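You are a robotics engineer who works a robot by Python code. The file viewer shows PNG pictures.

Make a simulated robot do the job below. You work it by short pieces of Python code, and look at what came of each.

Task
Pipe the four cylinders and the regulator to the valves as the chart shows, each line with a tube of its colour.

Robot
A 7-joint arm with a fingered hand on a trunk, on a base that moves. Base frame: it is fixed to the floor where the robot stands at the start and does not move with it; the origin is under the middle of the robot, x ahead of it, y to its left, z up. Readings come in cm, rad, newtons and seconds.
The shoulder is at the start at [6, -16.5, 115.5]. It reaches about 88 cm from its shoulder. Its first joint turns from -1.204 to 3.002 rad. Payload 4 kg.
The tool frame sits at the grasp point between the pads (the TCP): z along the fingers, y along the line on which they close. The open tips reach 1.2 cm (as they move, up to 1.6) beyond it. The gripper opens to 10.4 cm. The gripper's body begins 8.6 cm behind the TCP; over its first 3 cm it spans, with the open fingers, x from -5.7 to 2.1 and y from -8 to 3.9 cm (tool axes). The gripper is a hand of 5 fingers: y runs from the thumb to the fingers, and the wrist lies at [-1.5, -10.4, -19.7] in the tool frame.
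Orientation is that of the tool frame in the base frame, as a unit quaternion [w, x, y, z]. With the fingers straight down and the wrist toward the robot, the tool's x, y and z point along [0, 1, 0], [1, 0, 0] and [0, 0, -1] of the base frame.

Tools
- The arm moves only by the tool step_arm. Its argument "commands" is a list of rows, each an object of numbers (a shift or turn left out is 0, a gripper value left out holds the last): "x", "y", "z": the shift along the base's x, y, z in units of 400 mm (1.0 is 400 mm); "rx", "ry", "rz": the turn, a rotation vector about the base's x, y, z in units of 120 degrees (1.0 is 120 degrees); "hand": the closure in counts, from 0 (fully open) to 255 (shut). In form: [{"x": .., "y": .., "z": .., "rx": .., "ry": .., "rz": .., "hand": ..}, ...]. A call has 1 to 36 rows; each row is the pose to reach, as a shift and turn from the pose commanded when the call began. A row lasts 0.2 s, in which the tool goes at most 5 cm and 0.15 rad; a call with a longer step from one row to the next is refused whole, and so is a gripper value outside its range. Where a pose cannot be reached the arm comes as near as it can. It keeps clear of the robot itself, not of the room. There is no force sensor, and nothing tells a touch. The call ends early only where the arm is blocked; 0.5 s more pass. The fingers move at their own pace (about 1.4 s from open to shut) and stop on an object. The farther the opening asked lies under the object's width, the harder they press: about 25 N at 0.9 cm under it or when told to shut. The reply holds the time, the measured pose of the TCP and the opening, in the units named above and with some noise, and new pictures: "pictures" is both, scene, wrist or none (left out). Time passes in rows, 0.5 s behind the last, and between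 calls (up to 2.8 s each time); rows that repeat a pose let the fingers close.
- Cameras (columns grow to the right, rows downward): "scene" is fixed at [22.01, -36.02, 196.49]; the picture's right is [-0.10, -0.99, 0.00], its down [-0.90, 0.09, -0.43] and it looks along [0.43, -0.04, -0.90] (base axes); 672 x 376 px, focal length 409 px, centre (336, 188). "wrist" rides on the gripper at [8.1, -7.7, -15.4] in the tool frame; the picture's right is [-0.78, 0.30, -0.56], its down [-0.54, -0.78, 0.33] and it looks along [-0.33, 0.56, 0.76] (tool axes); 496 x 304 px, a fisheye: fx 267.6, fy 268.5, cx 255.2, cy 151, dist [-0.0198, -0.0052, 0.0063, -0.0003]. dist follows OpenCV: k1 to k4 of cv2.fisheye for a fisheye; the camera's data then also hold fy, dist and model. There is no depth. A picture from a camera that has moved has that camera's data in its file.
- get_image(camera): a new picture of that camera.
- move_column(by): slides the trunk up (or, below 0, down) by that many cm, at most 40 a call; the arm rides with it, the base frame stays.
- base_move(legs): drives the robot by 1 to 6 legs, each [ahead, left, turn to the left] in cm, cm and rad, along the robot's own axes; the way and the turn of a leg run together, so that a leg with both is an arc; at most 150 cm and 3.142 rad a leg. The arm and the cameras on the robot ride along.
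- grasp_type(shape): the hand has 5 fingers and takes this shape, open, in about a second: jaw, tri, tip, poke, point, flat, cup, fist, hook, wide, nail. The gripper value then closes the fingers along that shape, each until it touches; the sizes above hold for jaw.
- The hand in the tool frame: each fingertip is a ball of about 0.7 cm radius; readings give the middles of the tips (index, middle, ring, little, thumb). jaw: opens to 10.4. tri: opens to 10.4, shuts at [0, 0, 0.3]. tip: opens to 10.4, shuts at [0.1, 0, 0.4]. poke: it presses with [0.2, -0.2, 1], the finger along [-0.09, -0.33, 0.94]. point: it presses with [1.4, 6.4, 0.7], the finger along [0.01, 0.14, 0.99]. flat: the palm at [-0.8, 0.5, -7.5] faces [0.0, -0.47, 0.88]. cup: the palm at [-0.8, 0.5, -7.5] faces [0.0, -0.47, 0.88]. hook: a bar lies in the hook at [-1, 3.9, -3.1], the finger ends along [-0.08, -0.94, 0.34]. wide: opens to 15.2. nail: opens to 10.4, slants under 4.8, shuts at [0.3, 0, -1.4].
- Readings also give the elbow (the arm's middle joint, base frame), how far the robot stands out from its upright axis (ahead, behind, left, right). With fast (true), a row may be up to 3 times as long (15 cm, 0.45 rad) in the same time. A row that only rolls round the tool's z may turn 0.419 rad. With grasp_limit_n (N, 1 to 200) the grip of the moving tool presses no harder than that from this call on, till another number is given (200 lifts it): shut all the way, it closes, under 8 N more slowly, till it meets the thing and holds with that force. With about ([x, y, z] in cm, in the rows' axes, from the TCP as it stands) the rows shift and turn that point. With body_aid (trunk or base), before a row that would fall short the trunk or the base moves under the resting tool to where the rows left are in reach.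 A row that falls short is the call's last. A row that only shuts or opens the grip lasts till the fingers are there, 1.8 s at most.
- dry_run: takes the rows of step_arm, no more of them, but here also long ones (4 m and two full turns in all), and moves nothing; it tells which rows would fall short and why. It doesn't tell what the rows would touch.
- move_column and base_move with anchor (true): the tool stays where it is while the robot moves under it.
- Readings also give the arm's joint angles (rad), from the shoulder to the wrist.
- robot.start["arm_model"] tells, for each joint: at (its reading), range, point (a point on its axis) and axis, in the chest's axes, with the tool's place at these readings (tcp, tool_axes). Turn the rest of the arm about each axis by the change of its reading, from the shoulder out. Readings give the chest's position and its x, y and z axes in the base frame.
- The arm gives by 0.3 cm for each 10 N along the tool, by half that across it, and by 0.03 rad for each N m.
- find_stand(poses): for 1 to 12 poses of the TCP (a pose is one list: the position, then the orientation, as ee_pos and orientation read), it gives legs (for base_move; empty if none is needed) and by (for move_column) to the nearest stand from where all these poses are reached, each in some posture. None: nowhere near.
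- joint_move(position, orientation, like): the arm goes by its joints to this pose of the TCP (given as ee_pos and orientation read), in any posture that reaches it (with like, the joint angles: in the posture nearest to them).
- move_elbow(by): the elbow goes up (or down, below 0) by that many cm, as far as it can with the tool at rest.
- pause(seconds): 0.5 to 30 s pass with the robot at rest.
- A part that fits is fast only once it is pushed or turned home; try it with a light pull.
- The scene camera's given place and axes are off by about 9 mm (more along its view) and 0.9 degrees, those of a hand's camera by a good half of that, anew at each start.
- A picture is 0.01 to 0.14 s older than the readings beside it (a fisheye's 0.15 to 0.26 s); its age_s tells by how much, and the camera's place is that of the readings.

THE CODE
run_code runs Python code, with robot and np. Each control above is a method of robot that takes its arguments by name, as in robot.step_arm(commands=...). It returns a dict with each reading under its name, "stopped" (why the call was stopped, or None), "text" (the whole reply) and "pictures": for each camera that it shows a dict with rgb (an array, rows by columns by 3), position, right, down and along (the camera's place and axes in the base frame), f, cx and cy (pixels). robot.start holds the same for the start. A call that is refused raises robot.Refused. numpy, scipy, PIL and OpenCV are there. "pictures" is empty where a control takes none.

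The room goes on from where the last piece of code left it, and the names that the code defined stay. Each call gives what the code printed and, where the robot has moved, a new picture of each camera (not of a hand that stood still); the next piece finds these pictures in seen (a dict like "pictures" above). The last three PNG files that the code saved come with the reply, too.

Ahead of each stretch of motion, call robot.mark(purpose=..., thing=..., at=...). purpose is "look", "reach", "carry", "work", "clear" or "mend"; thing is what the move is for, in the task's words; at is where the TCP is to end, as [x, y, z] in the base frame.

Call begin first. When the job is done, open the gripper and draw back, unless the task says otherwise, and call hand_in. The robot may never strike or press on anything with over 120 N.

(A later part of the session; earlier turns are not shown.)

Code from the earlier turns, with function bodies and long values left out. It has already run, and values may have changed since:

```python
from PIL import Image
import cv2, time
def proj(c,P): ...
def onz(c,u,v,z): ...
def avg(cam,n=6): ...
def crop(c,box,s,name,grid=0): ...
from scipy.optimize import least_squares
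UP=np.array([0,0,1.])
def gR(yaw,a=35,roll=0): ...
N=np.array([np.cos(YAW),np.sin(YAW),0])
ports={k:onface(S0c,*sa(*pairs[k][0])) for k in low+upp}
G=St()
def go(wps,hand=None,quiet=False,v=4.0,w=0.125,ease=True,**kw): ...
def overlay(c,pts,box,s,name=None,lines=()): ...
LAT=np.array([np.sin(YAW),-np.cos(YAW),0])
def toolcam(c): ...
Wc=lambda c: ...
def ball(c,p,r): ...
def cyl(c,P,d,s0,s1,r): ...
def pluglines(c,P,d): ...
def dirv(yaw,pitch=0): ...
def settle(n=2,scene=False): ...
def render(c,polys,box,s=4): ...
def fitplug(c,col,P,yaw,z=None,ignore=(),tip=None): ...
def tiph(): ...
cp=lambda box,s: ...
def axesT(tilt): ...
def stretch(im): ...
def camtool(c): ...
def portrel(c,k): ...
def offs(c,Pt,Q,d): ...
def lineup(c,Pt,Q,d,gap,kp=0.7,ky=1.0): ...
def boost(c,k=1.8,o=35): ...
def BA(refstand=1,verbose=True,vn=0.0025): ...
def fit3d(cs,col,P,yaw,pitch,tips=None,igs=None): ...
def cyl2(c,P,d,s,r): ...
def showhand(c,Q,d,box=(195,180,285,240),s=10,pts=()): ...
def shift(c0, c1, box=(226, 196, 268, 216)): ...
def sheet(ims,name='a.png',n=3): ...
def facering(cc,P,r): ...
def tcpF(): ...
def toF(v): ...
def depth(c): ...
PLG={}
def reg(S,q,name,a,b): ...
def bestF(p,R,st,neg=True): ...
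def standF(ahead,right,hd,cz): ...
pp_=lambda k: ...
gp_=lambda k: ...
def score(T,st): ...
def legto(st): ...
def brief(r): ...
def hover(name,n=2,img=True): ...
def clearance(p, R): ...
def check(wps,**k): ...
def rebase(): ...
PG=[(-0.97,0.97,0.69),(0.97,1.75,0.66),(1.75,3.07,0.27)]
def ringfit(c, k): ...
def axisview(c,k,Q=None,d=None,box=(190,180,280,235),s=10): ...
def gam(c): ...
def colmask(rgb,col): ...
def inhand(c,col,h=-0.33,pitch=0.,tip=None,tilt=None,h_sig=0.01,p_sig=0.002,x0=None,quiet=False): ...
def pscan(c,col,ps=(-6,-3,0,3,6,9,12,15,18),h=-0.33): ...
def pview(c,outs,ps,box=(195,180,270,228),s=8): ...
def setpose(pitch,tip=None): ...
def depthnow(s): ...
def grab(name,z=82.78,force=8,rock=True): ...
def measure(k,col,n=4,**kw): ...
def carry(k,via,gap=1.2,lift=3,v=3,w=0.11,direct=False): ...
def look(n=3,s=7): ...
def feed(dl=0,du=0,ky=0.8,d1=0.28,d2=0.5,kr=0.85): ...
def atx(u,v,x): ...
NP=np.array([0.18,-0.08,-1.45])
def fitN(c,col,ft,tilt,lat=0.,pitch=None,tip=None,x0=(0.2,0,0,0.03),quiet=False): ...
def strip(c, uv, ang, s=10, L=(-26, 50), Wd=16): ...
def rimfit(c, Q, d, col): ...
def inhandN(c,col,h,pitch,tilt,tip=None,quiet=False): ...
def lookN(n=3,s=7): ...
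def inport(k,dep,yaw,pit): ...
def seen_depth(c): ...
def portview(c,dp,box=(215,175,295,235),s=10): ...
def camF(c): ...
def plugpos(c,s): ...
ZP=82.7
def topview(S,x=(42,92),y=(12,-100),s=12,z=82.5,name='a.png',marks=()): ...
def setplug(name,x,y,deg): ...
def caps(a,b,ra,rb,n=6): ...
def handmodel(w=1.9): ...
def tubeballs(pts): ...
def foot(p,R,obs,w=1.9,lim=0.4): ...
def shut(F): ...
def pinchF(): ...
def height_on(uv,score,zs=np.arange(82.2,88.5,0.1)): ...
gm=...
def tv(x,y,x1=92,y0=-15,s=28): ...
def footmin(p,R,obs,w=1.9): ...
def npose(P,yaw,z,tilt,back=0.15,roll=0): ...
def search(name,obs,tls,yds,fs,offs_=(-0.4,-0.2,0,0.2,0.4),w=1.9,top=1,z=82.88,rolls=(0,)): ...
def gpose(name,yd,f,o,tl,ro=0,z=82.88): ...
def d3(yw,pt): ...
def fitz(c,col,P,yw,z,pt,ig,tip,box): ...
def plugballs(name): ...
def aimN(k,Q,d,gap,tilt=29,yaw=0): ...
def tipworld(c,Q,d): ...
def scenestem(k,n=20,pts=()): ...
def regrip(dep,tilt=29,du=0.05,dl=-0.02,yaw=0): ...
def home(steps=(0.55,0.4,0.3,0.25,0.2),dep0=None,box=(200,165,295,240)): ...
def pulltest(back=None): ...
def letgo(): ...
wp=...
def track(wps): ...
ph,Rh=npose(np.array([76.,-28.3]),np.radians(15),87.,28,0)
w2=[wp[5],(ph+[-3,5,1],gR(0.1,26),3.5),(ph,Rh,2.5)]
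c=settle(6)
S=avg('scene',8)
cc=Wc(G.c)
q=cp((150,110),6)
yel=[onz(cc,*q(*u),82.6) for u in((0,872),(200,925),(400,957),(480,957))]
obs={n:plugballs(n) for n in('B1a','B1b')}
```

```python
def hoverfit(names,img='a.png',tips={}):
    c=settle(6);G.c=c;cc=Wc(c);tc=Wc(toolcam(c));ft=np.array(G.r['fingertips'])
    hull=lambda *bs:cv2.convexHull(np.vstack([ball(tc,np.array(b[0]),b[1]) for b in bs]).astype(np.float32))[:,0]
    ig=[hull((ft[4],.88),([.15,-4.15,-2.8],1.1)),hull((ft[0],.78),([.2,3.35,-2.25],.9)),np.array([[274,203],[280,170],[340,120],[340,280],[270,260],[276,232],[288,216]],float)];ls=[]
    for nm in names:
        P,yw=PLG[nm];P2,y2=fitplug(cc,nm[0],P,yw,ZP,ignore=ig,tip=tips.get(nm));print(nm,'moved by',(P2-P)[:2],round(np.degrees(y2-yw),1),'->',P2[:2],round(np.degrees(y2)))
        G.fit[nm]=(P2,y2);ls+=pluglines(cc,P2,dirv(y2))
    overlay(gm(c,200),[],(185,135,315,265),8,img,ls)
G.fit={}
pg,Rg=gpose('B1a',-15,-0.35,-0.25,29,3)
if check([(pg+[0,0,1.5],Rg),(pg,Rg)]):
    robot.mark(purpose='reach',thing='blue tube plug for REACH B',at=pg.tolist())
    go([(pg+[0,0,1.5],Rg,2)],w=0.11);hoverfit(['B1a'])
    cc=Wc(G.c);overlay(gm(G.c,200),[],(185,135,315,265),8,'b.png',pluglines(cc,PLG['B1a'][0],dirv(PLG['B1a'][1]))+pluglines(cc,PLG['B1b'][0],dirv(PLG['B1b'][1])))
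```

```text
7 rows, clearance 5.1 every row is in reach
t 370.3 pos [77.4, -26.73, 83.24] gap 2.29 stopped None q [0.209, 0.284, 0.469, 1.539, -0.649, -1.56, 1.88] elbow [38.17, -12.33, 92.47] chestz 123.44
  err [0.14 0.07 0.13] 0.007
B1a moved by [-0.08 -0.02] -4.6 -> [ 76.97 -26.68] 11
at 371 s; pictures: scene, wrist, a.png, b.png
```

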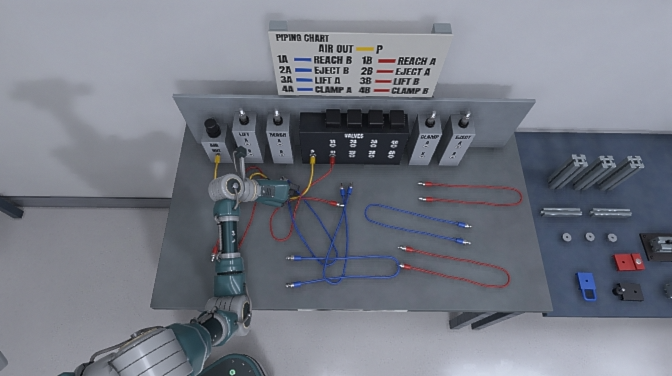

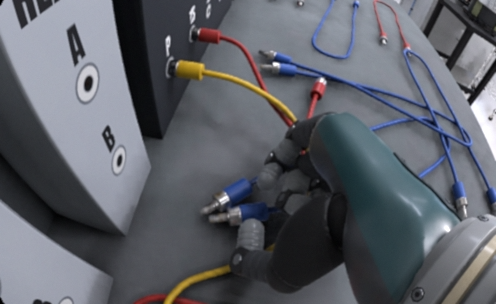

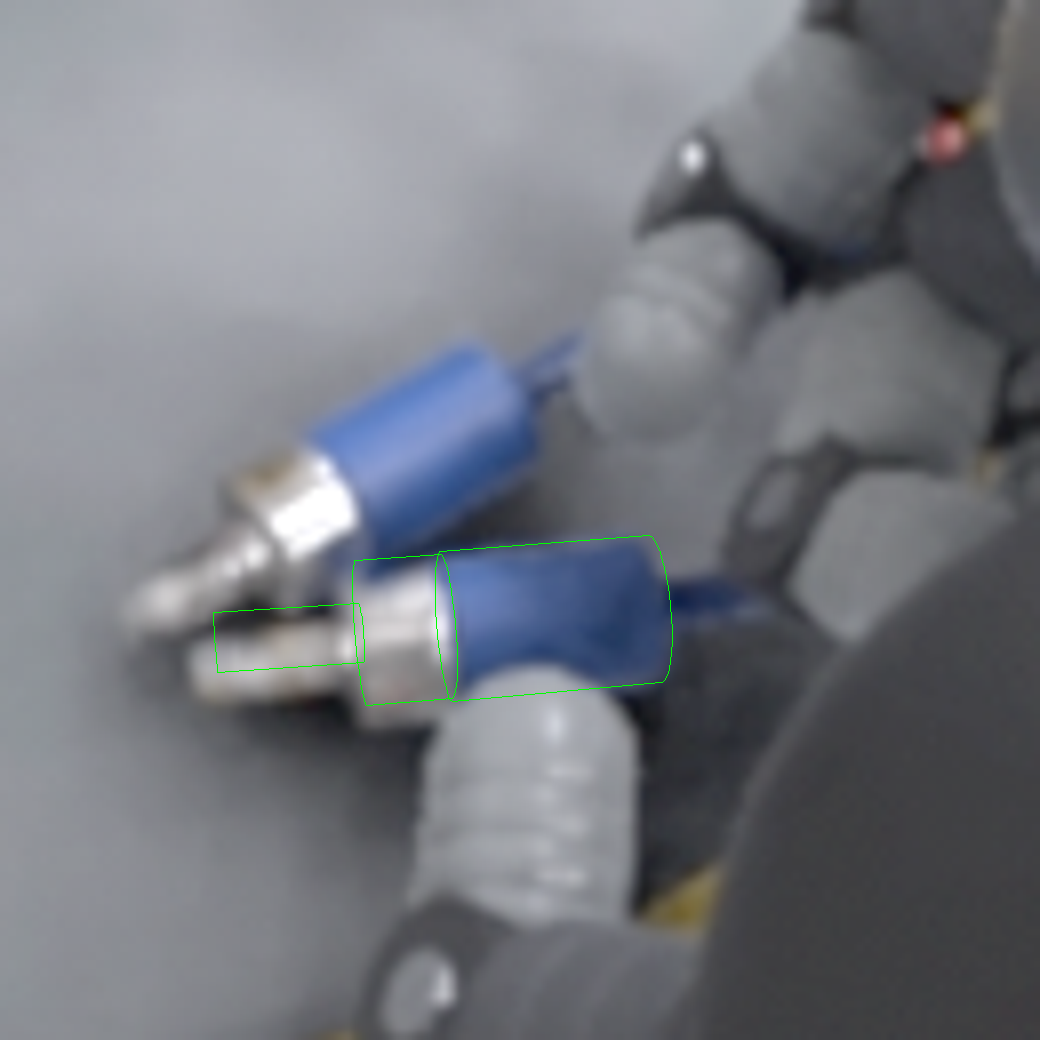

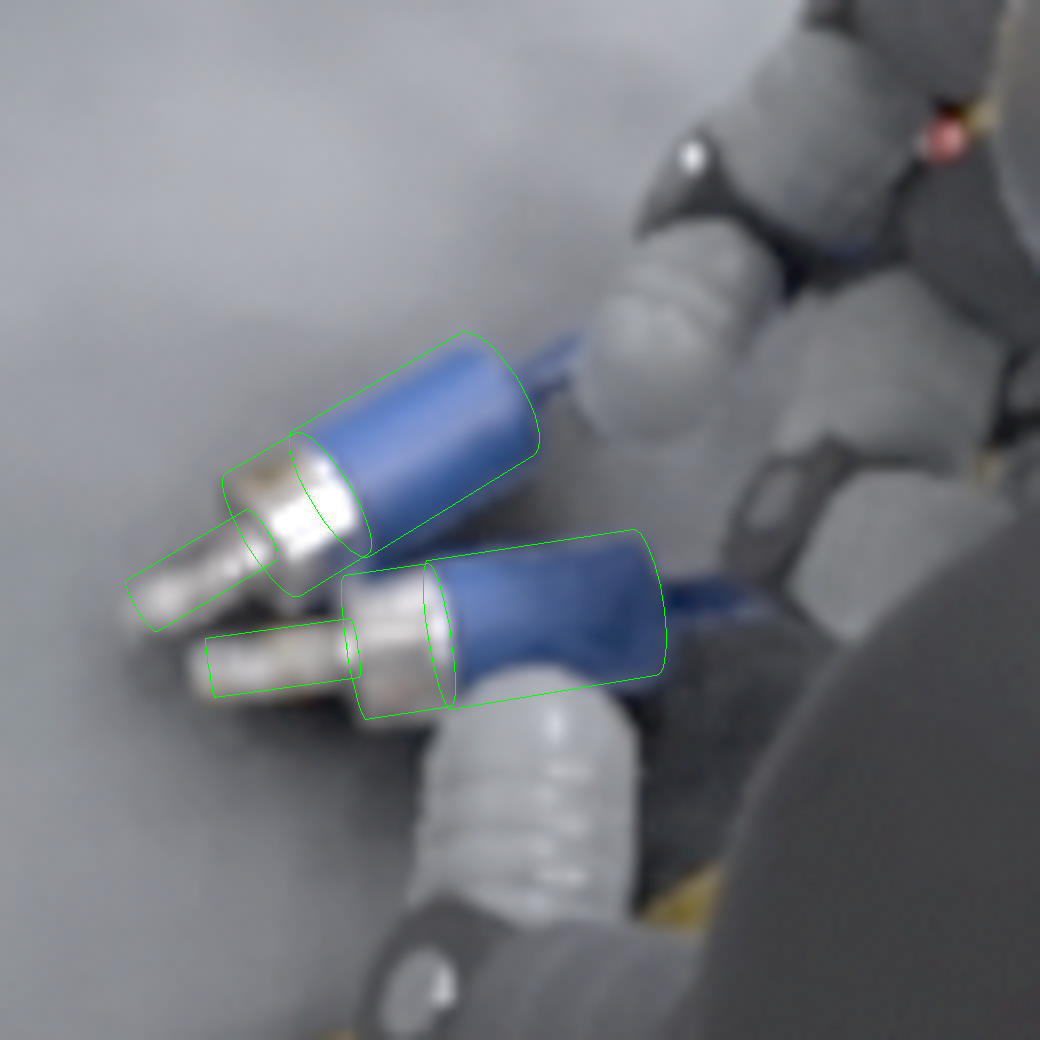

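```python
def down(pg,Rg,F=8,col=None,v=0.8):
    e=np.array(G.r['ee_pos'])-G.p
    go([(pg-[0.5*e[0],0.5*e[1],0],Rg,v)],quiet=True);e=np.array(G.r['ee_pos'])-G.p;print('down: err',e,'tips',tiph(),G.r['fingertips'][:2])
    c1=settle(2);a=np.array(crop(gm(c1,190),(200,140,320,260),7,None))
    if e[2]>0.4:sheet([a]);print('held up');return False
    shut(F);c=settle(5);G.c=c;print('gap',G.r['finger_gap'],tiph(),G.r['fingertips'][0],G.r['fingertips'][4]);sheet([a,np.array(crop(gm(c,190),(200,140,320,260),7,None))],n=2);return True
G.col='B';down(pg,Rg,6)
```

```text
down: err [0.08 0.08 0.32] tips [83.42, 83.18] [[0.32, 1.94, -1.4], [-0.91, -0.34, -4.75]]
gap 0.95 [83.14, 83.17] [0.41, 1.08, -1.24] [0.29, -1.5, -1.52]
at 376 s; pictures: scene, wrist, a.png
```

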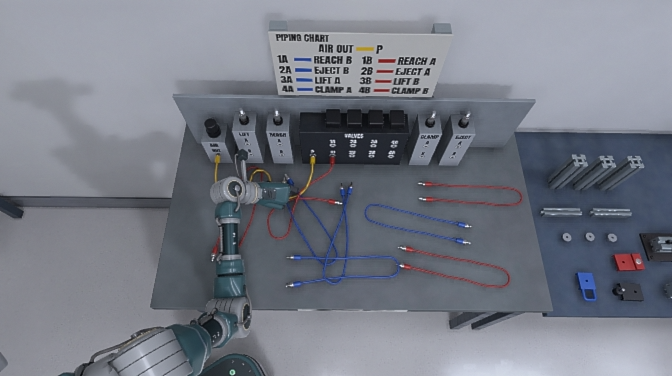

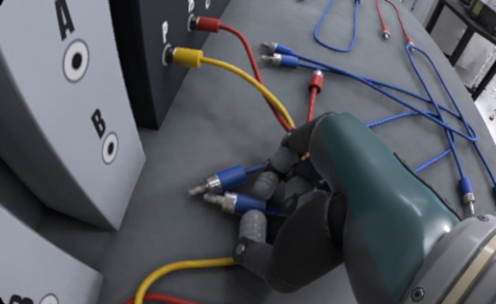

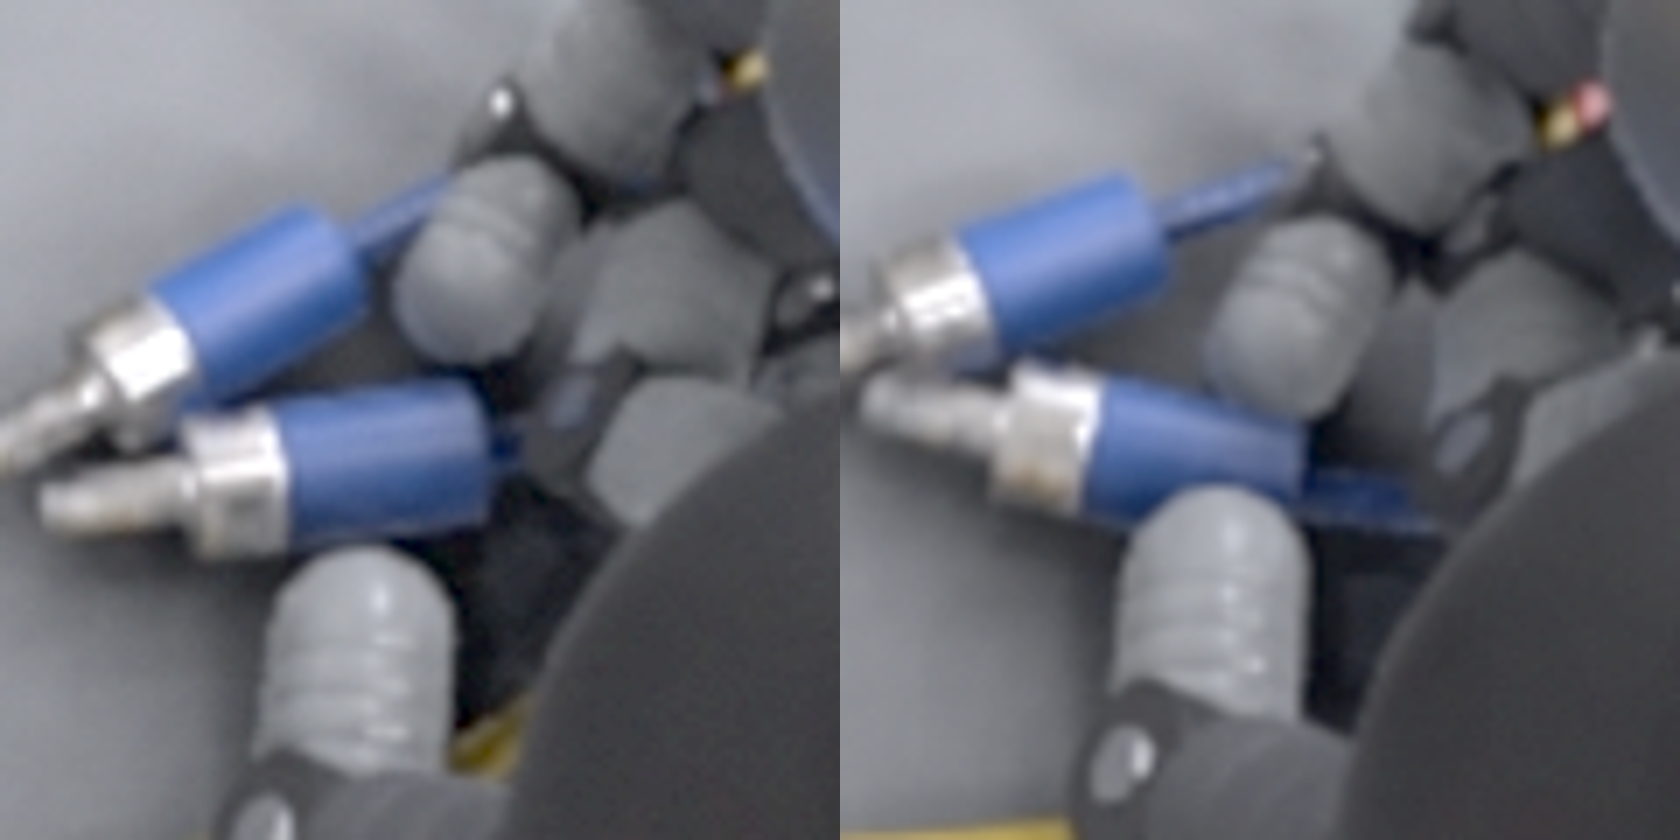

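```python
def inhandN(c,col,h,pitch,tilt,tip=None,quiet=False):
    tc=Wc(toolcam(c));dT,yT,uT=axesT(tilt);ft=np.array(G.r['fingertips'])
    box=np.array([215,180,290,230]);sc=colmask(c['rgb'][box[1]:box[3],box[0]:box[2]],col)
    bg=np.percentile(sc,40);sc=(sc-bg)/(np.percentile(sc,95)-bg);sc=np.clip((sc-0.08)/0.62,0,1)
    ig=[cv2.convexHull(np.r_[ball(tc,ft[4],.92),ball(tc,ft[4]+[0,-2.1,-1.3],1.0)].astype(np.float32))[:,0],np.array([[293,200],[300,200],[300,245],[275,245],[283,217]],float),np.array([[210,170],[295,170],[295,204],[210,183]],float)]
    wgt=1-np.clip(2*render(tc,ig,box),0,1)
    def pose(x): return x[0]*dT+x[1]*yT+h*uT,np.cos(pitch)*(np.cos(x[2])*dT+np.sin(x[2])*yT)+np.sin(pitch)*uT
    def res(x):
        Q,d=pose(x);m=render(tc,[cyl(tc,Q,d,*PG[0]),cyl(tc,Q,d,-2.0,-0.9,0.23)],box)
        r=np.r_[((m-sc)*wgt).ravel(),x[2]/0.3]
        if tip is not None:r=np.r_[r,3*(proj(tc,Q+3.15*d)-tip)]
        return r
    best=None
    for x0 in([NP@dT+0.1,-0.3,0.],[NP@dT+0.6,-0.15,-0.08]):
        x0=np.array(x0);o=least_squares(lambda u:res(x0+u-1),np.ones(3),diff_step=0.015,max_nfev=25)
        if best is None or o.cost<best[0]:best=(o.cost,x0+o.x-1)
    x=best[1]
    if not quiet:print('in hand: fwd of pinch',round(x[0]-NP@dT,2),'right',round(x[1],2),'yaw',np.degrees(x[2]).round(1),'pitch',round(np.degrees(pitch)),'cost',round(best[0],1))
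    return pose(x)
def atport(pit=None):
    k=G.k;c=settle(6);G.c=c;print('gap',G.r['finger_gap'],G.r['fingertips'][0],G.r['fingertips'][4],'elbow',G.r['elbow'])
    G.pit=pit or G.pit;G.Q,G.d=inhandN(c,G.col,G.h,np.radians(G.pit),33);G.Pt,uv=portrel(c,k);offs(c,G.Pt,G.Q,G.d)
    Image.fromarray(showhand(gm(c,220),G.Q,G.d,(178,170,278,235),8,[uv])).save('a.png')
    Image.fromarray(scenestem(k,12,[tipworld(c,G.Q,G.d)])).save('b.png')
def carryN(k,via,gap=0.9,tilt=27,lift=2.5,v=3,w=0.1,pit=13,yaw=0,what=''):
    G.k=k;G.pit=pit;G.Q,G.d=inhandN(G.c,G.col,G.h,np.radians(pit),33);d=np.cos(np.radians(pit))*axesT(33)[0]+np.sin(np.radians(pit))*axesT(33)[2]
    pp,Rp=aimN(k,G.Q,d,gap,tilt,yaw)
    wp=([(G.p+[0,0,lift],G.R,1.3)] if lift else [])+via+[(pp-1.5*N+0.2*UP,Rp,v),(pp,Rp,1.2)]
    if not check(wp+[(pp+(gap+1.3)*N+0.5*UP,Rp)],v=v,w=w):return False
    robot.mark(purpose='carry',thing=f'{what} tube plug to port {k}',at=pp.tolist())
    if not go(wp,v=v,w=w):return False
    atport();return True
BX=(228,192,268,212);carryN('RB',[],what='blue',tilt=28)
```

```text
in hand: fwd of pinch 0.56 right -0.12 yaw -10.1 pitch 13 cost 17.9
8 rows, clearance 1.0 every row is in reach
t 377.6 pos [81.86, -26.43, 86.4] gap 0.82 stopped None q [0.286, 0.367, 0.471, 1.506, -0.501, -1.518, 1.716] elbow [41.39, -13.72, 93.65] chestz 123.53
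  err [0.04 0.1  0.04] 0.007
gap 0.82 [0.33, 1.08, -1.38] [0.29, -1.5, -1.52] elbow [41.39, -13.72, 93.65]
in hand: fwd of pinch 0.43 right -0.11 yaw -3.7 pitch 13 cost 64.0
port RB score 28 px off [ 0.14 -1.58]
tip->port: ahead,right,up [ 1.18  0.28 -0.06]  axis yaw(right),pitch deg [-3.12  7.77]
cols from 276 rows from 153 port at [281.42 154.51]
[[ 94  93  94  92  81  91  89  94  96 100 108]
 [ 90  89  90  94 105  75  83 111  80  94 103]
 [ 84  84  86  76  98  66  64  99  81  88  94]
 [ 79  80  82  85  86  75  77  78  85  86  85]
 [ 75  73  79  73  68  79  79  79  79  78  76]
 [ 73  71  74  66  74  74  77  79  78  77  77]
 [ 69  68  71  64  76  74  73  75  74  73  73]]
at 378 s; pictures: scene, wrist, a.png, b.png
```

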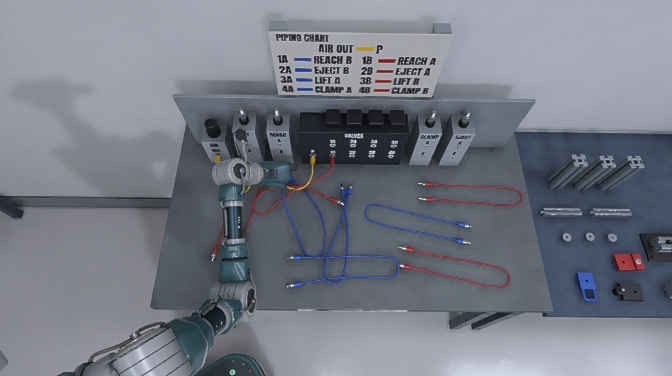

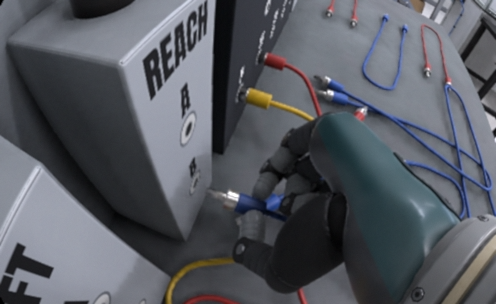

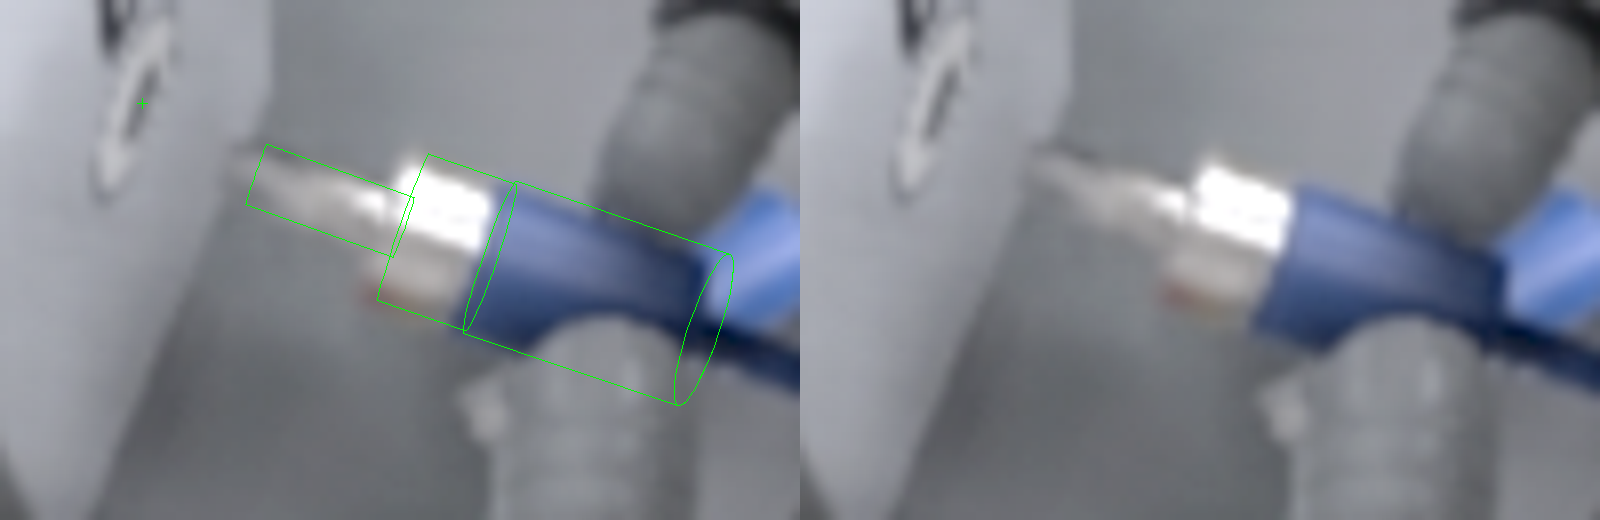

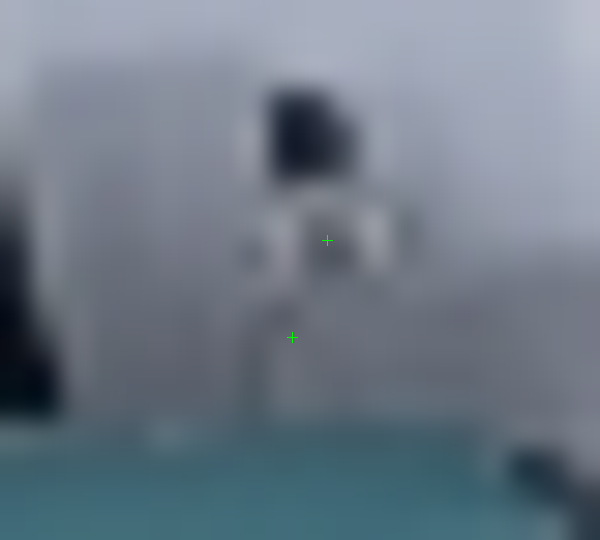

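```python
def pose2(c,tip,rim,h,pit):
    # in-hand pose from two picked points on the axis: the stem's tip and the sleeve's front rim
    tc=Wc(toolcam(c));dT,yT,uT=axesT(33);pt=np.radians(pit)
    def pose(x): return x[0]*dT+x[1]*yT+h*uT,np.cos(pt)*(np.cos(x[2])*dT+np.sin(x[2])*yT)+np.sin(pt)*uT
    def res(x):
        Q,d=pose(x);return np.r_[proj(tc,Q+3.17*d)-tip,proj(tc,Q+0.97*d)-rim]
    o=least_squares(res,[-0.4,-0.2,0]);print('fwd of pinch',round(o.x[0]-NP@dT,2),'right',round(o.x[1],2),'yaw',round(np.degrees(o.x[2]),1),'res',o.fun.round(1));return pose(o.x)
q=cp((178,170),8);G.pit=15
G.Q,G.d=pose2(G.c,q(232,168),q(481,258),G.h,G.pit)
def tomouth(gap=0.25,kp=0.15,ky=0.8,du=0,dl=0):
    k=G.k;G.c0=c=G.c;p1,R1=lineup(c,G.Pt,G.Q,G.d,gap,kp=kp,ky=ky);p1=p1+du*UP+dl*LAT
    robot.mark(purpose='work',thing=f'tube plug into port {k}',at=(p1+1.7*N).tolist())
    go([(p1-0.3*N,R1,0.6),(p1,R1,0.3)],w=0.04,quiet=True);lookN(6);c=G.c
    a=scenestem(k,16);b=np.array(overlay(gm(c,220),[proj(Wc(c),ports[k])],(190,170,250,215),12,None))
    Image.fromarray(np.hstack([a,b])).save('a.png')
tomouth()
```

```text
fwd of pinch 0.52 right -0.15 yaw -4.3 res [ 0.2  0.1 -0.2 -0.1]
tip->port: ahead,right,up [ 1.1   0.34 -0.16]  axis yaw(right),pitch deg [-3.69  9.75]
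gap 0.82 err [ 0.01 -0.01  0.04] shift [0.51 0.29 5.04] tcpF [-3.11  0.29 -1.29] depth -0.1
cols from 276 rows from 153 port at [281.42 154.51]
[[83 82 82 85 72 77 75 80 84 88 89]
 [82 80 81 84 91 70 75 93 72 87 88]
 [80 80 78 68 88 48 61 85 76 85 86]
 [81 82 82 80 74 49 63 74 82 86 86]
 [80 81 82 82 75 65 73 79 80 83 86]
 [62 62 63 63 63 63 64 63 63 67 65]
 [65 65 65 66 66 66 65 64 64 63 61]]
at 380 s; pictures: scene, wrist, a.png
```

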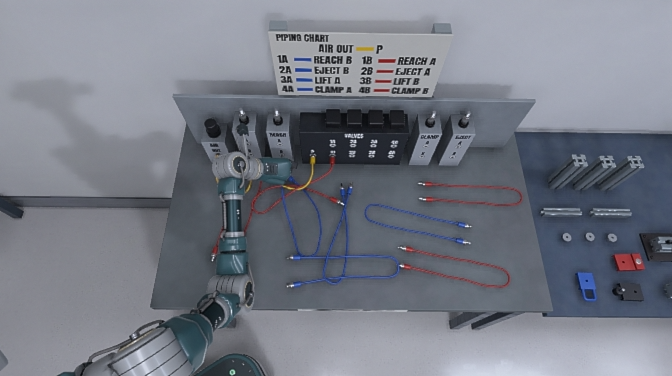

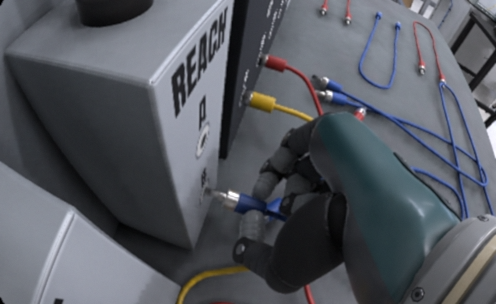

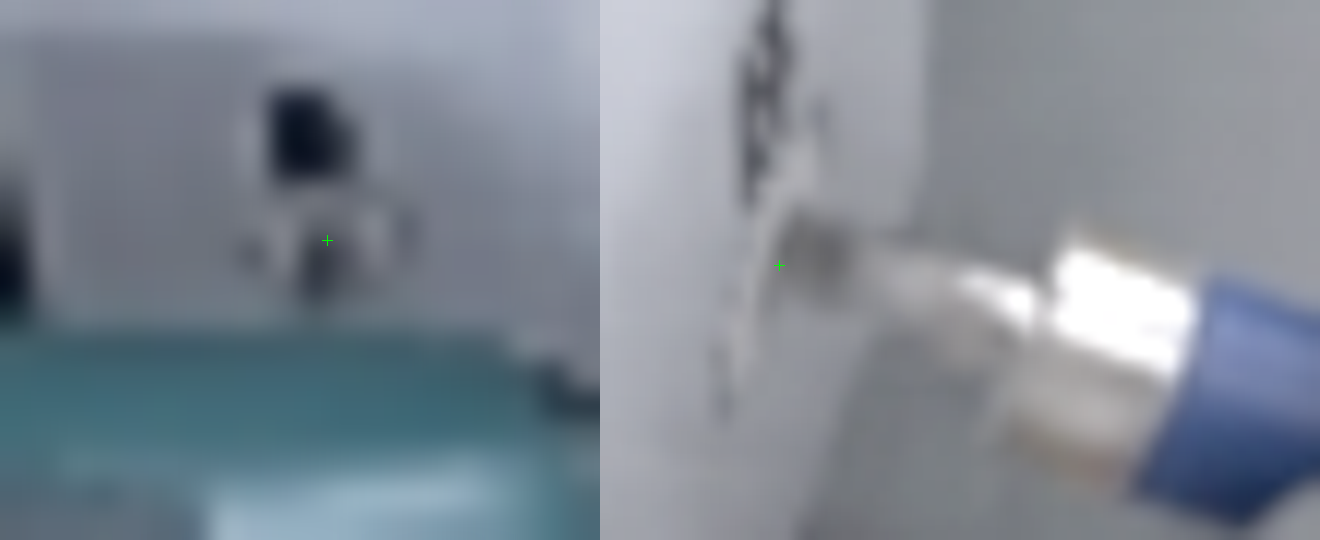

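```python
PB=(200,165,295,240)
def enter(dl=0,du=0,zt=-0.87,lt=0.2,d1=0.5,d2=0.3):
    G.c0=G.c;ims=[]
    go([(G.p+d1*N+du*UP+dl*LAT,G.R)],v=0.25,quiet=True,ease=False);lookN();ims.append(portview(G.c,0.3,PB,8)[0]);ok=abs(G.s[0])<2.2
    if ok:
        f=tcpF();go([(G.p+d2*N+(zt-f[2])*UP+0.7*(lt-f[1])*LAT,G.R)],v=0.25,quiet=True,ease=False);lookN();ims.append(portview(G.c,0.55,PB,8)[0])
    sheet(ims,n=2);return ok
BX=(230,192,262,210);enter(dl=-0.08,du=-0.05)
```

```text
gap 0.81 err [-0.   -0.17 -0.03] shift [3.74 0.9  3.44] tcpF [-2.63  0.05 -1.41] depth 0.16
at 381 s; pictures: scene, wrist, a.png
```

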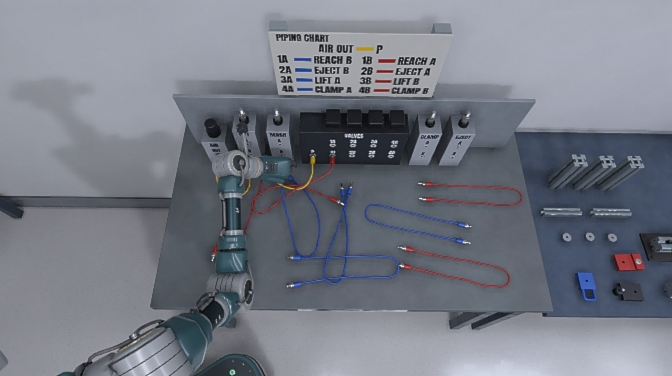

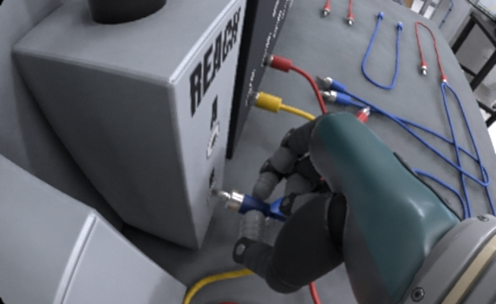

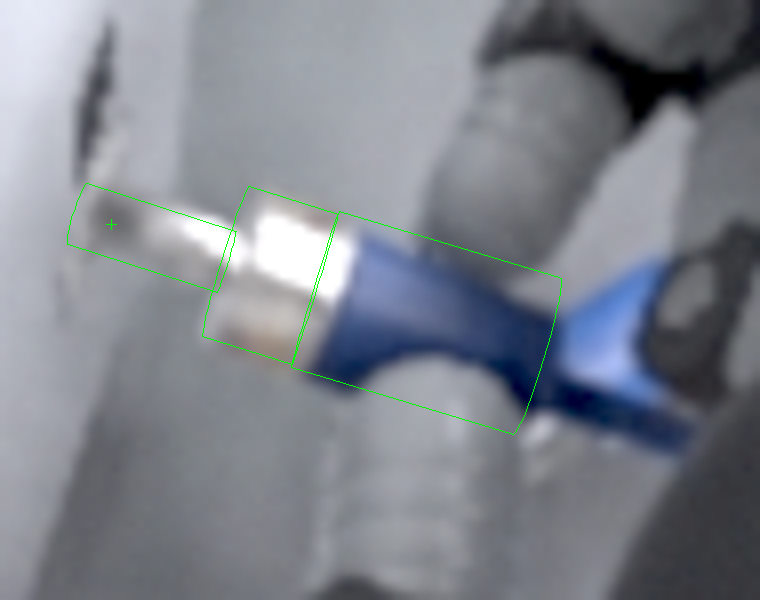

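```python
c=avg('wrist',14);c['tp']=G.c['tp'];c['tR']=G.c['tR'];G.c=c
def hic(c,lo,hi):g_=dict(c);g_['rgb']=np.clip((c['rgb'].astype(float)-lo)*255/(hi-lo),0,255).astype(np.uint8);return g_
a=scenestem('RB',30);b=np.array(overlay(hic(c,45,160),[proj(Wc(c),ports['RB'])],(195,172,240,217),12,None));b0=np.array(crop(hic(G.c0,45,160),(190,170,235,215),12,None))
Image.fromarray(np.hstack([a,b0,b])).save('a.png')
```

```text
cols from 276 rows from 153 port at [281.42 154.51]
[[80 79 78 81 70 85 85 79 83 88 90]
 [81 78 76 81 85 55 70 93 71 87 91]
 [81 79 77 72 73 42 69 88 75 86 89]
 [74 71 70 68 68 58 73 73 71 79 87]
 [61 61 61 62 63 62 63 62 61 60 61]
 [65 65 65 65 64 65 64 63 63 61 60]
 [69 68 68 68 67 68 67 66 66 64 63]]
at 381 s; pictures: a.png
```

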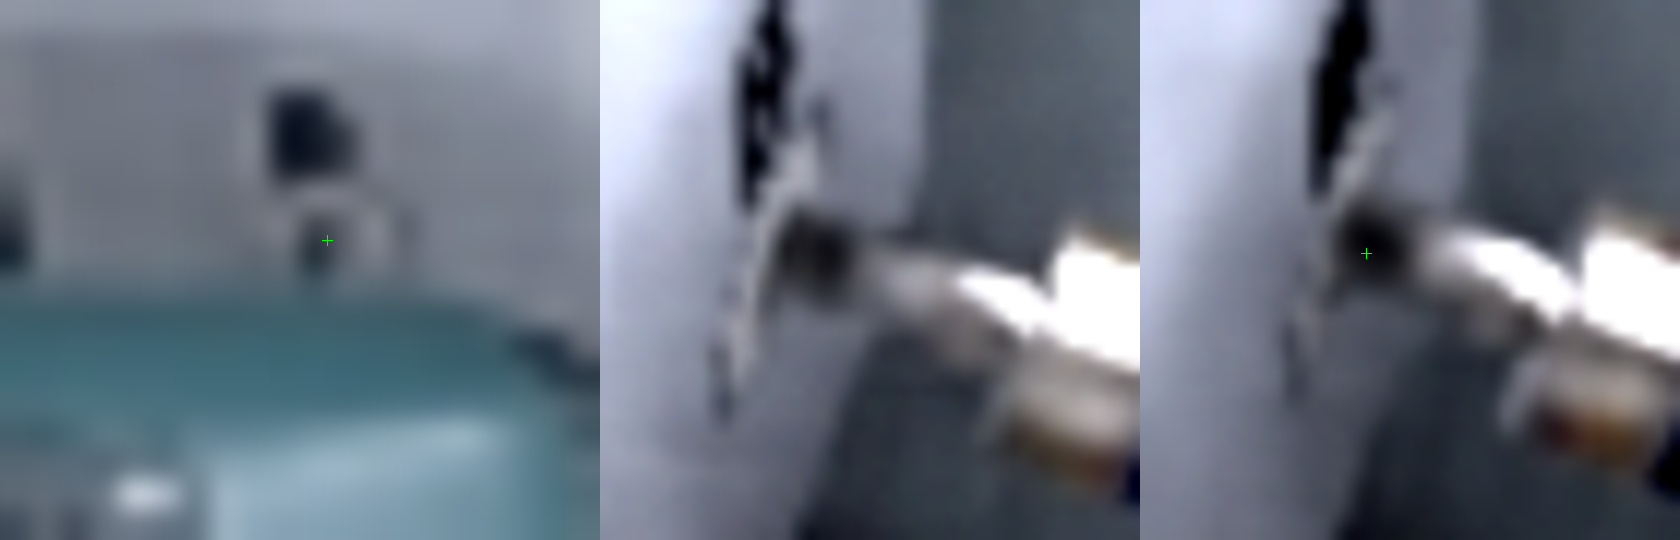

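```python
def retry(dl,du,back=0.3,fw=0.55):
    p0=G.p.copy();go([(p0-back*N,G.R,0.5),(p0-back*N+du*UP+dl*LAT,G.R,0.4)],quiet=True,ease=False);lookN(3);G.c0=G.c;a=portview(G.c,0,PB,8)[0]
    go([(G.p+fw*N,G.R)],v=0.25,quiet=True,ease=False);lookN(4);sheet([a,portview(G.c,0.3,PB,8)[0]],n=2)
retry(0.14,-0.28)
```

```text
gap 0.81 err [ 0.07 -0.21  0.22] shift [3.77 0.75 3.94] tcpF [-2.86  0.16 -1.44] depth -0.07
gap 0.79 err [ 0.07 -0.21  0.06] shift [3.29 0.74 0.54] tcpF [-2.3   0.15 -1.6 ] depth 0.51
at 384 s; pictures: scene, wrist, a.png
```

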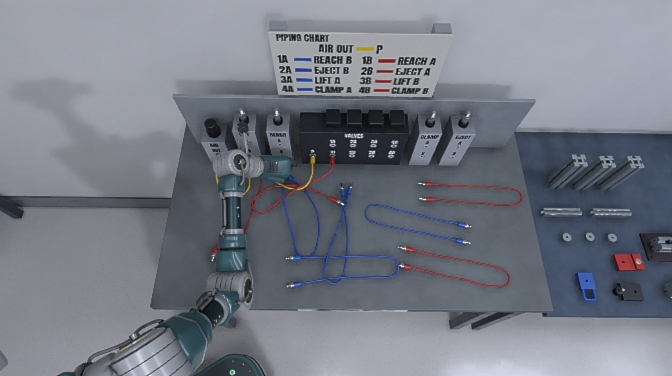

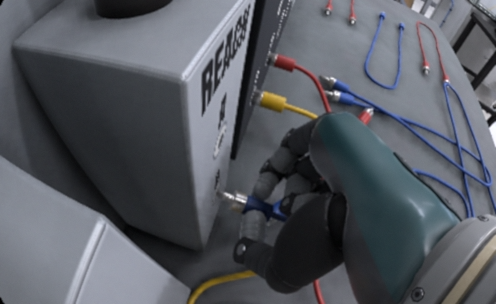

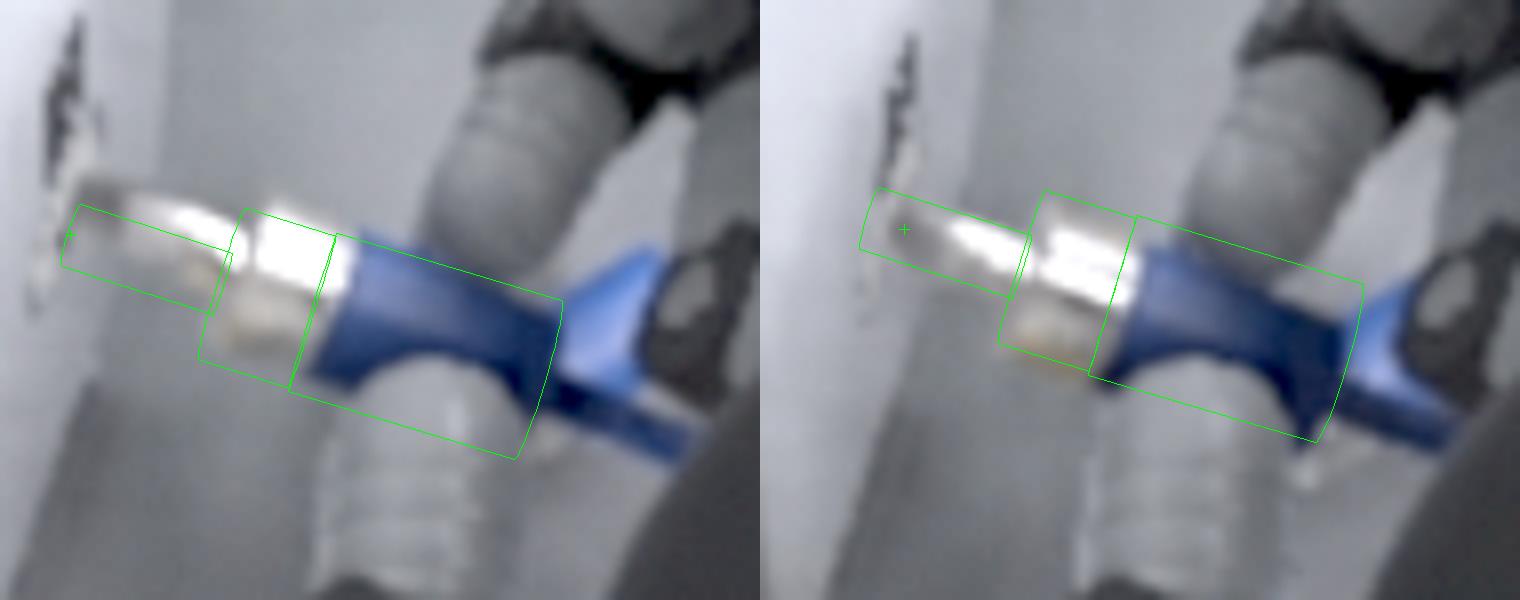

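```python
def level(zt=-0.87,lt=0.2,d2=0.3):
    G.c0=G.c;f=tcpF();go([(G.p+d2*N+(zt-f[2])*UP+0.7*(lt-f[1])*LAT,G.R)],v=0.25,quiet=True,ease=False);lookN(4);return portview(G.c,0.55,PB,8)[0]
BX=(234,194,266,212);sheet([level(-0.85,0.2,0.3)])
```

```text
gap 0.76 err [ 0.14 -0.03  0.05] shift [ 2.71  1.66 -1.62] tcpF [-1.93  0.37 -0.86] depth 0.93
at 385 s; pictures: scene, wrist, a.png
```

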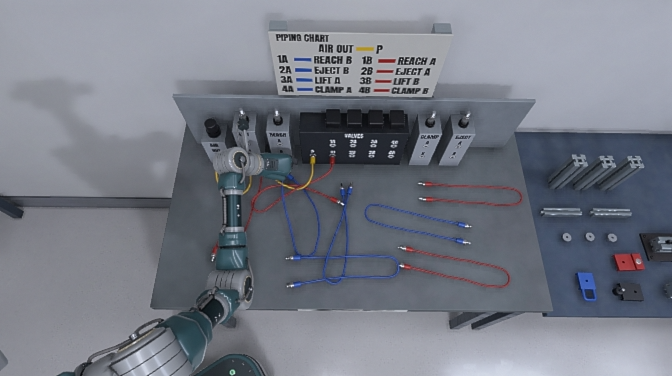

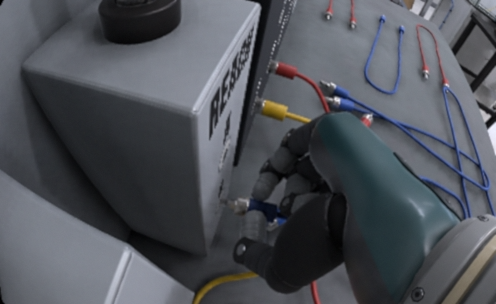

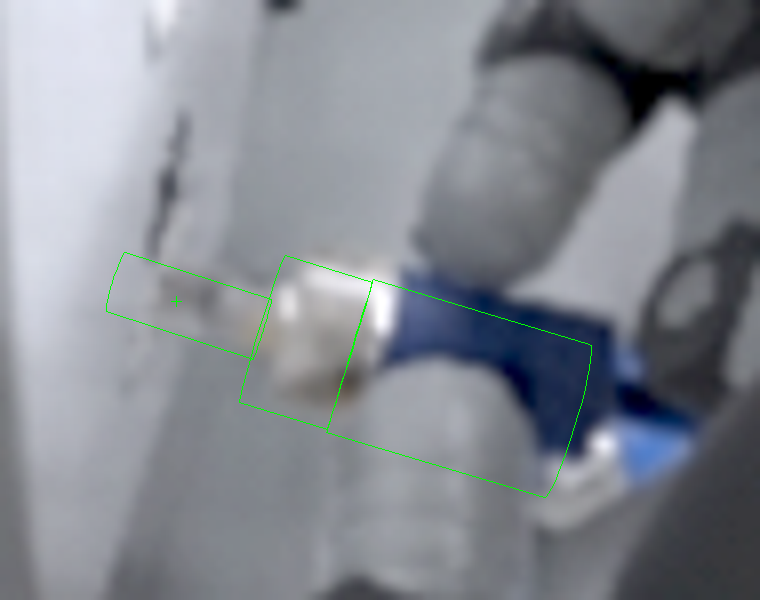

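```python
def press(steps,zt=-0.87,lt=0.17,F=25,gain=0.8):
    ims=[]
    if F:shut(F);G.c0=settle(2);G.c=G.c0;G.a0=plugpos(G.c0,np.zeros(3))
    for st in steps:
        f=tcpF();go([(G.p+st*N+gain*((zt-f[2])*UP+(lt-f[1])*LAT),G.R)],v=0.3,quiet=True,ease=False);lookN(4);ims.append(portview(G.c,1.0,PB,8)[0]);a=plugpos(G.c,G.s)-G.a0;print('advance',round(a,2))
        if G.e[0]<-0.7 or abs(G.s[0])>5 or abs(G.s[2])>7:break
    return ims
BX=(240,194,276,214);sheet(press((0.4,0.45),zt=-0.95),n=2)
```

```text
gap 0.59 err [-0.2  -0.07  0.2 ] shift [ 0.8  -0.16  1.03] tcpF [-1.88  0.19 -0.78] depth 1.12
advance 0.17
gap 0.59 err [-0.23  0.04  0.14] shift [3.09 0.41 1.2 ] tcpF [-1.46  0.29 -0.98] depth 1.38
advance 0.42
at 389 s; pictures: scene, wrist, a.png
```

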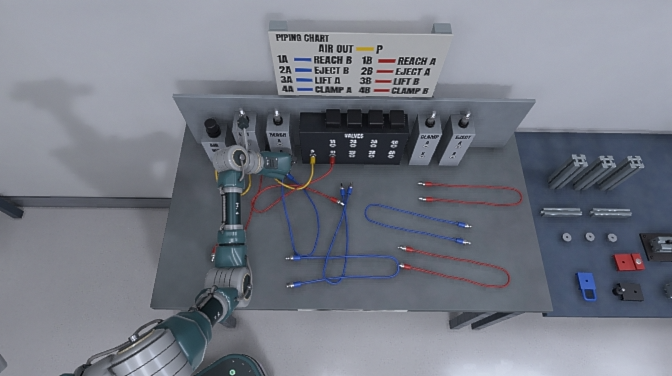

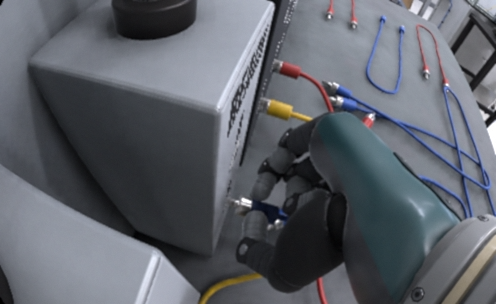

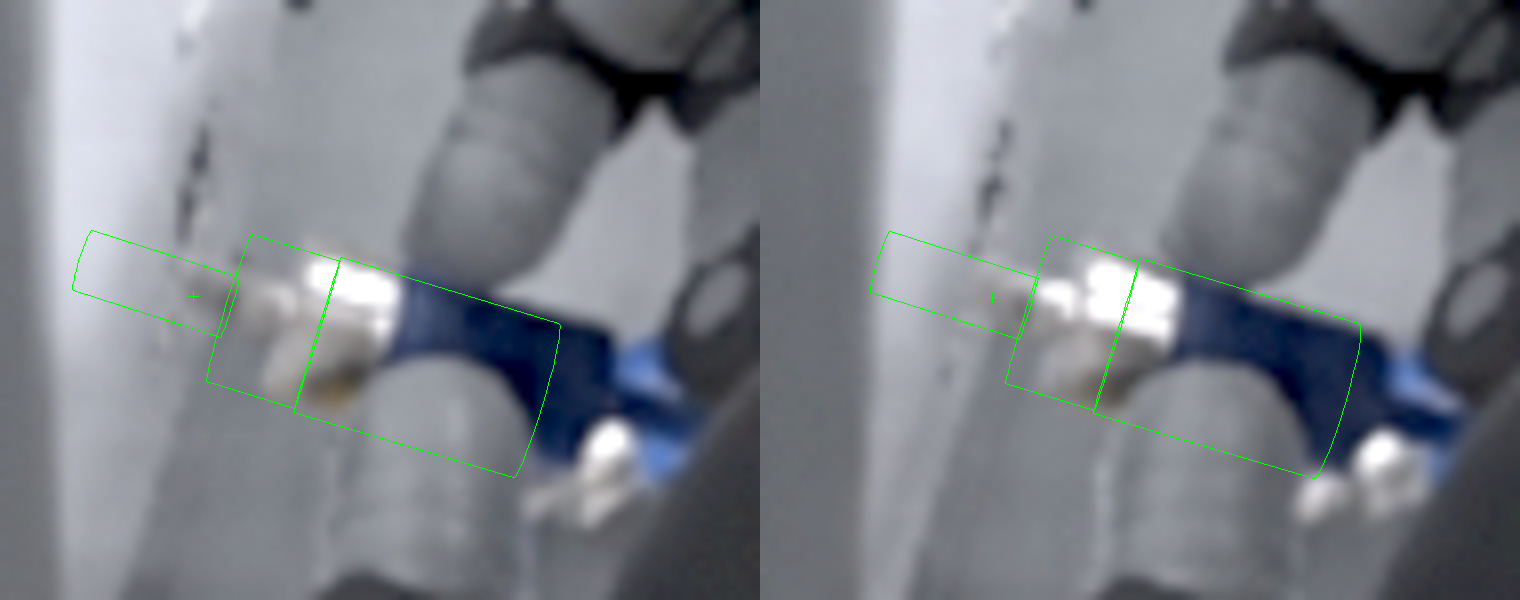

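```python
sheet(press((0.15,0.3),zt=-0.72,lt=0.2,F=0,gain=0.9),n=2)
```

```text
gap 0.53 err [-0.1  -0.07  0.13] shift [4.01 0.11 4.18] tcpF [-1.17  0.1  -0.75] depth 1.59
advance 0.64
gap 0.53 err [-0.21 -0.14  0.14] shift [4.61 0.09 5.65] tcpF [-0.98  0.11 -0.71] depth 1.74
advance 0.79
at 391 s; pictures: scene, wrist, a.png
```

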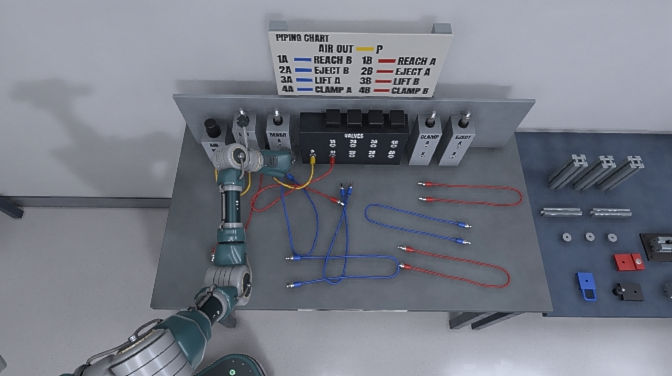

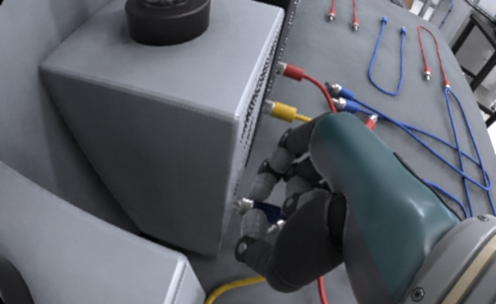

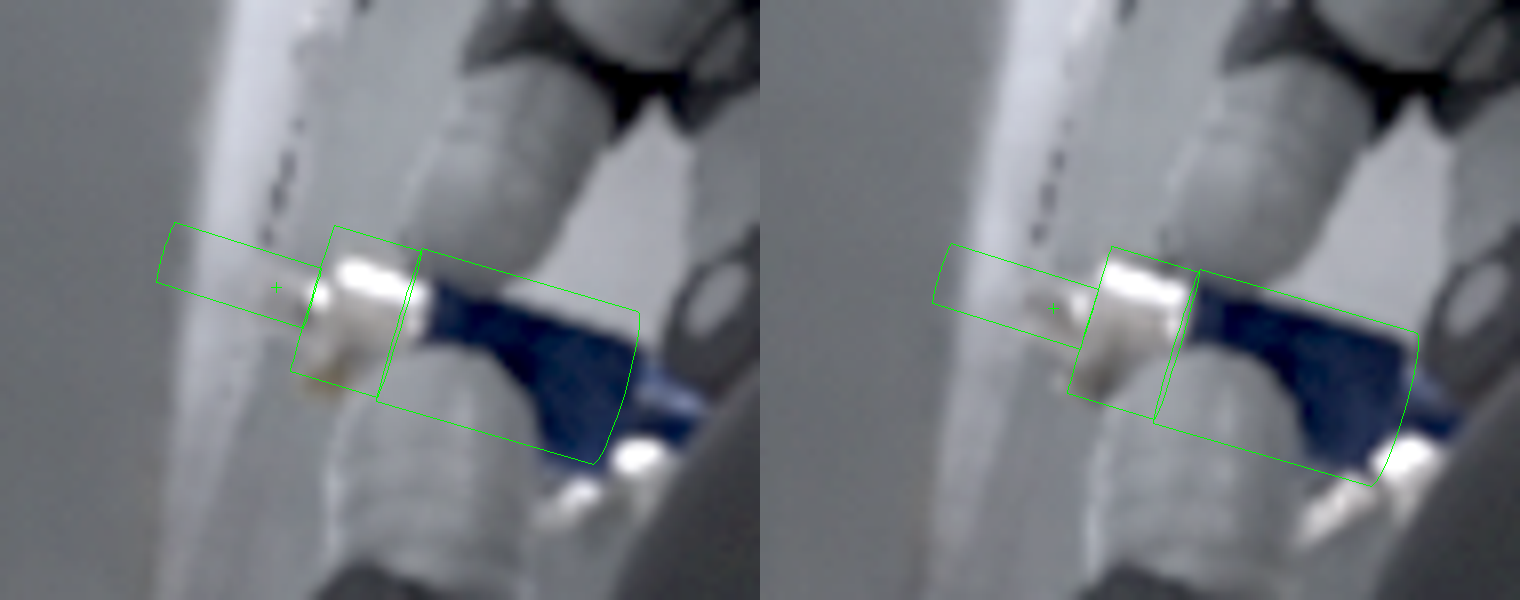

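```python
def home(first=0.65,more=(0.25,0.22,0.2,0.2),need=0.3,box=PB):
    k=G.k;robot.mark(purpose='work',thing=f'press tube plug home in port {k}',at=toF([-1.3,0.15,-1.3]).tolist())
    shut(25);G.c0=settle(3);G.c=G.c0;ims=[portview(G.c0,1.44,box,8)[0]];a0=plugpos(G.c0,np.zeros(3));last=0
    for st in (first,)+tuple(more):
        go([(G.p+st*N,G.R)],v=0.3,quiet=True,ease=False);lookN(3);ims.append(portview(G.c,1.44,box,8)[0]);a=plugpos(G.c,G.s)-a0;print('advance',round(a,2))
        if G.e[0]<-0.8 or abs(G.s[0])>9 or abs(G.s[2])>6 or (a>need and a-last<0.08):break
        last=a
    return ims
BX=(234,194,268,212);regrip(1.03);ims=home();sheet([ims[0]]+ims[-3:],n=2)
```

```text
gap 0.75 err [-0.38 -0.05 -0.15] shift [2.97 0.26 0.2 ] tcpF [-1.61  0.08 -1.44] depth 1.19
advance 0.04
gap 0.72 err [-0.48  0.07 -0.04] shift [4.08 0.28 0.59] tcpF [-1.46  0.2  -1.33] depth 1.27
advance 0.29
gap 0.72 err [-0.52  0.01 -0.05] shift [3.94 0.29 1.61] tcpF [-1.28  0.14 -1.34] depth 1.45
advance 0.59
gap 0.72 err [-0.7   0.01 -0.04] shift [4.01 0.29 1.14] tcpF [-1.26  0.14 -1.33] depth 1.47
advance 0.62
at 401 s; pictures: scene, wrist, a.png
```

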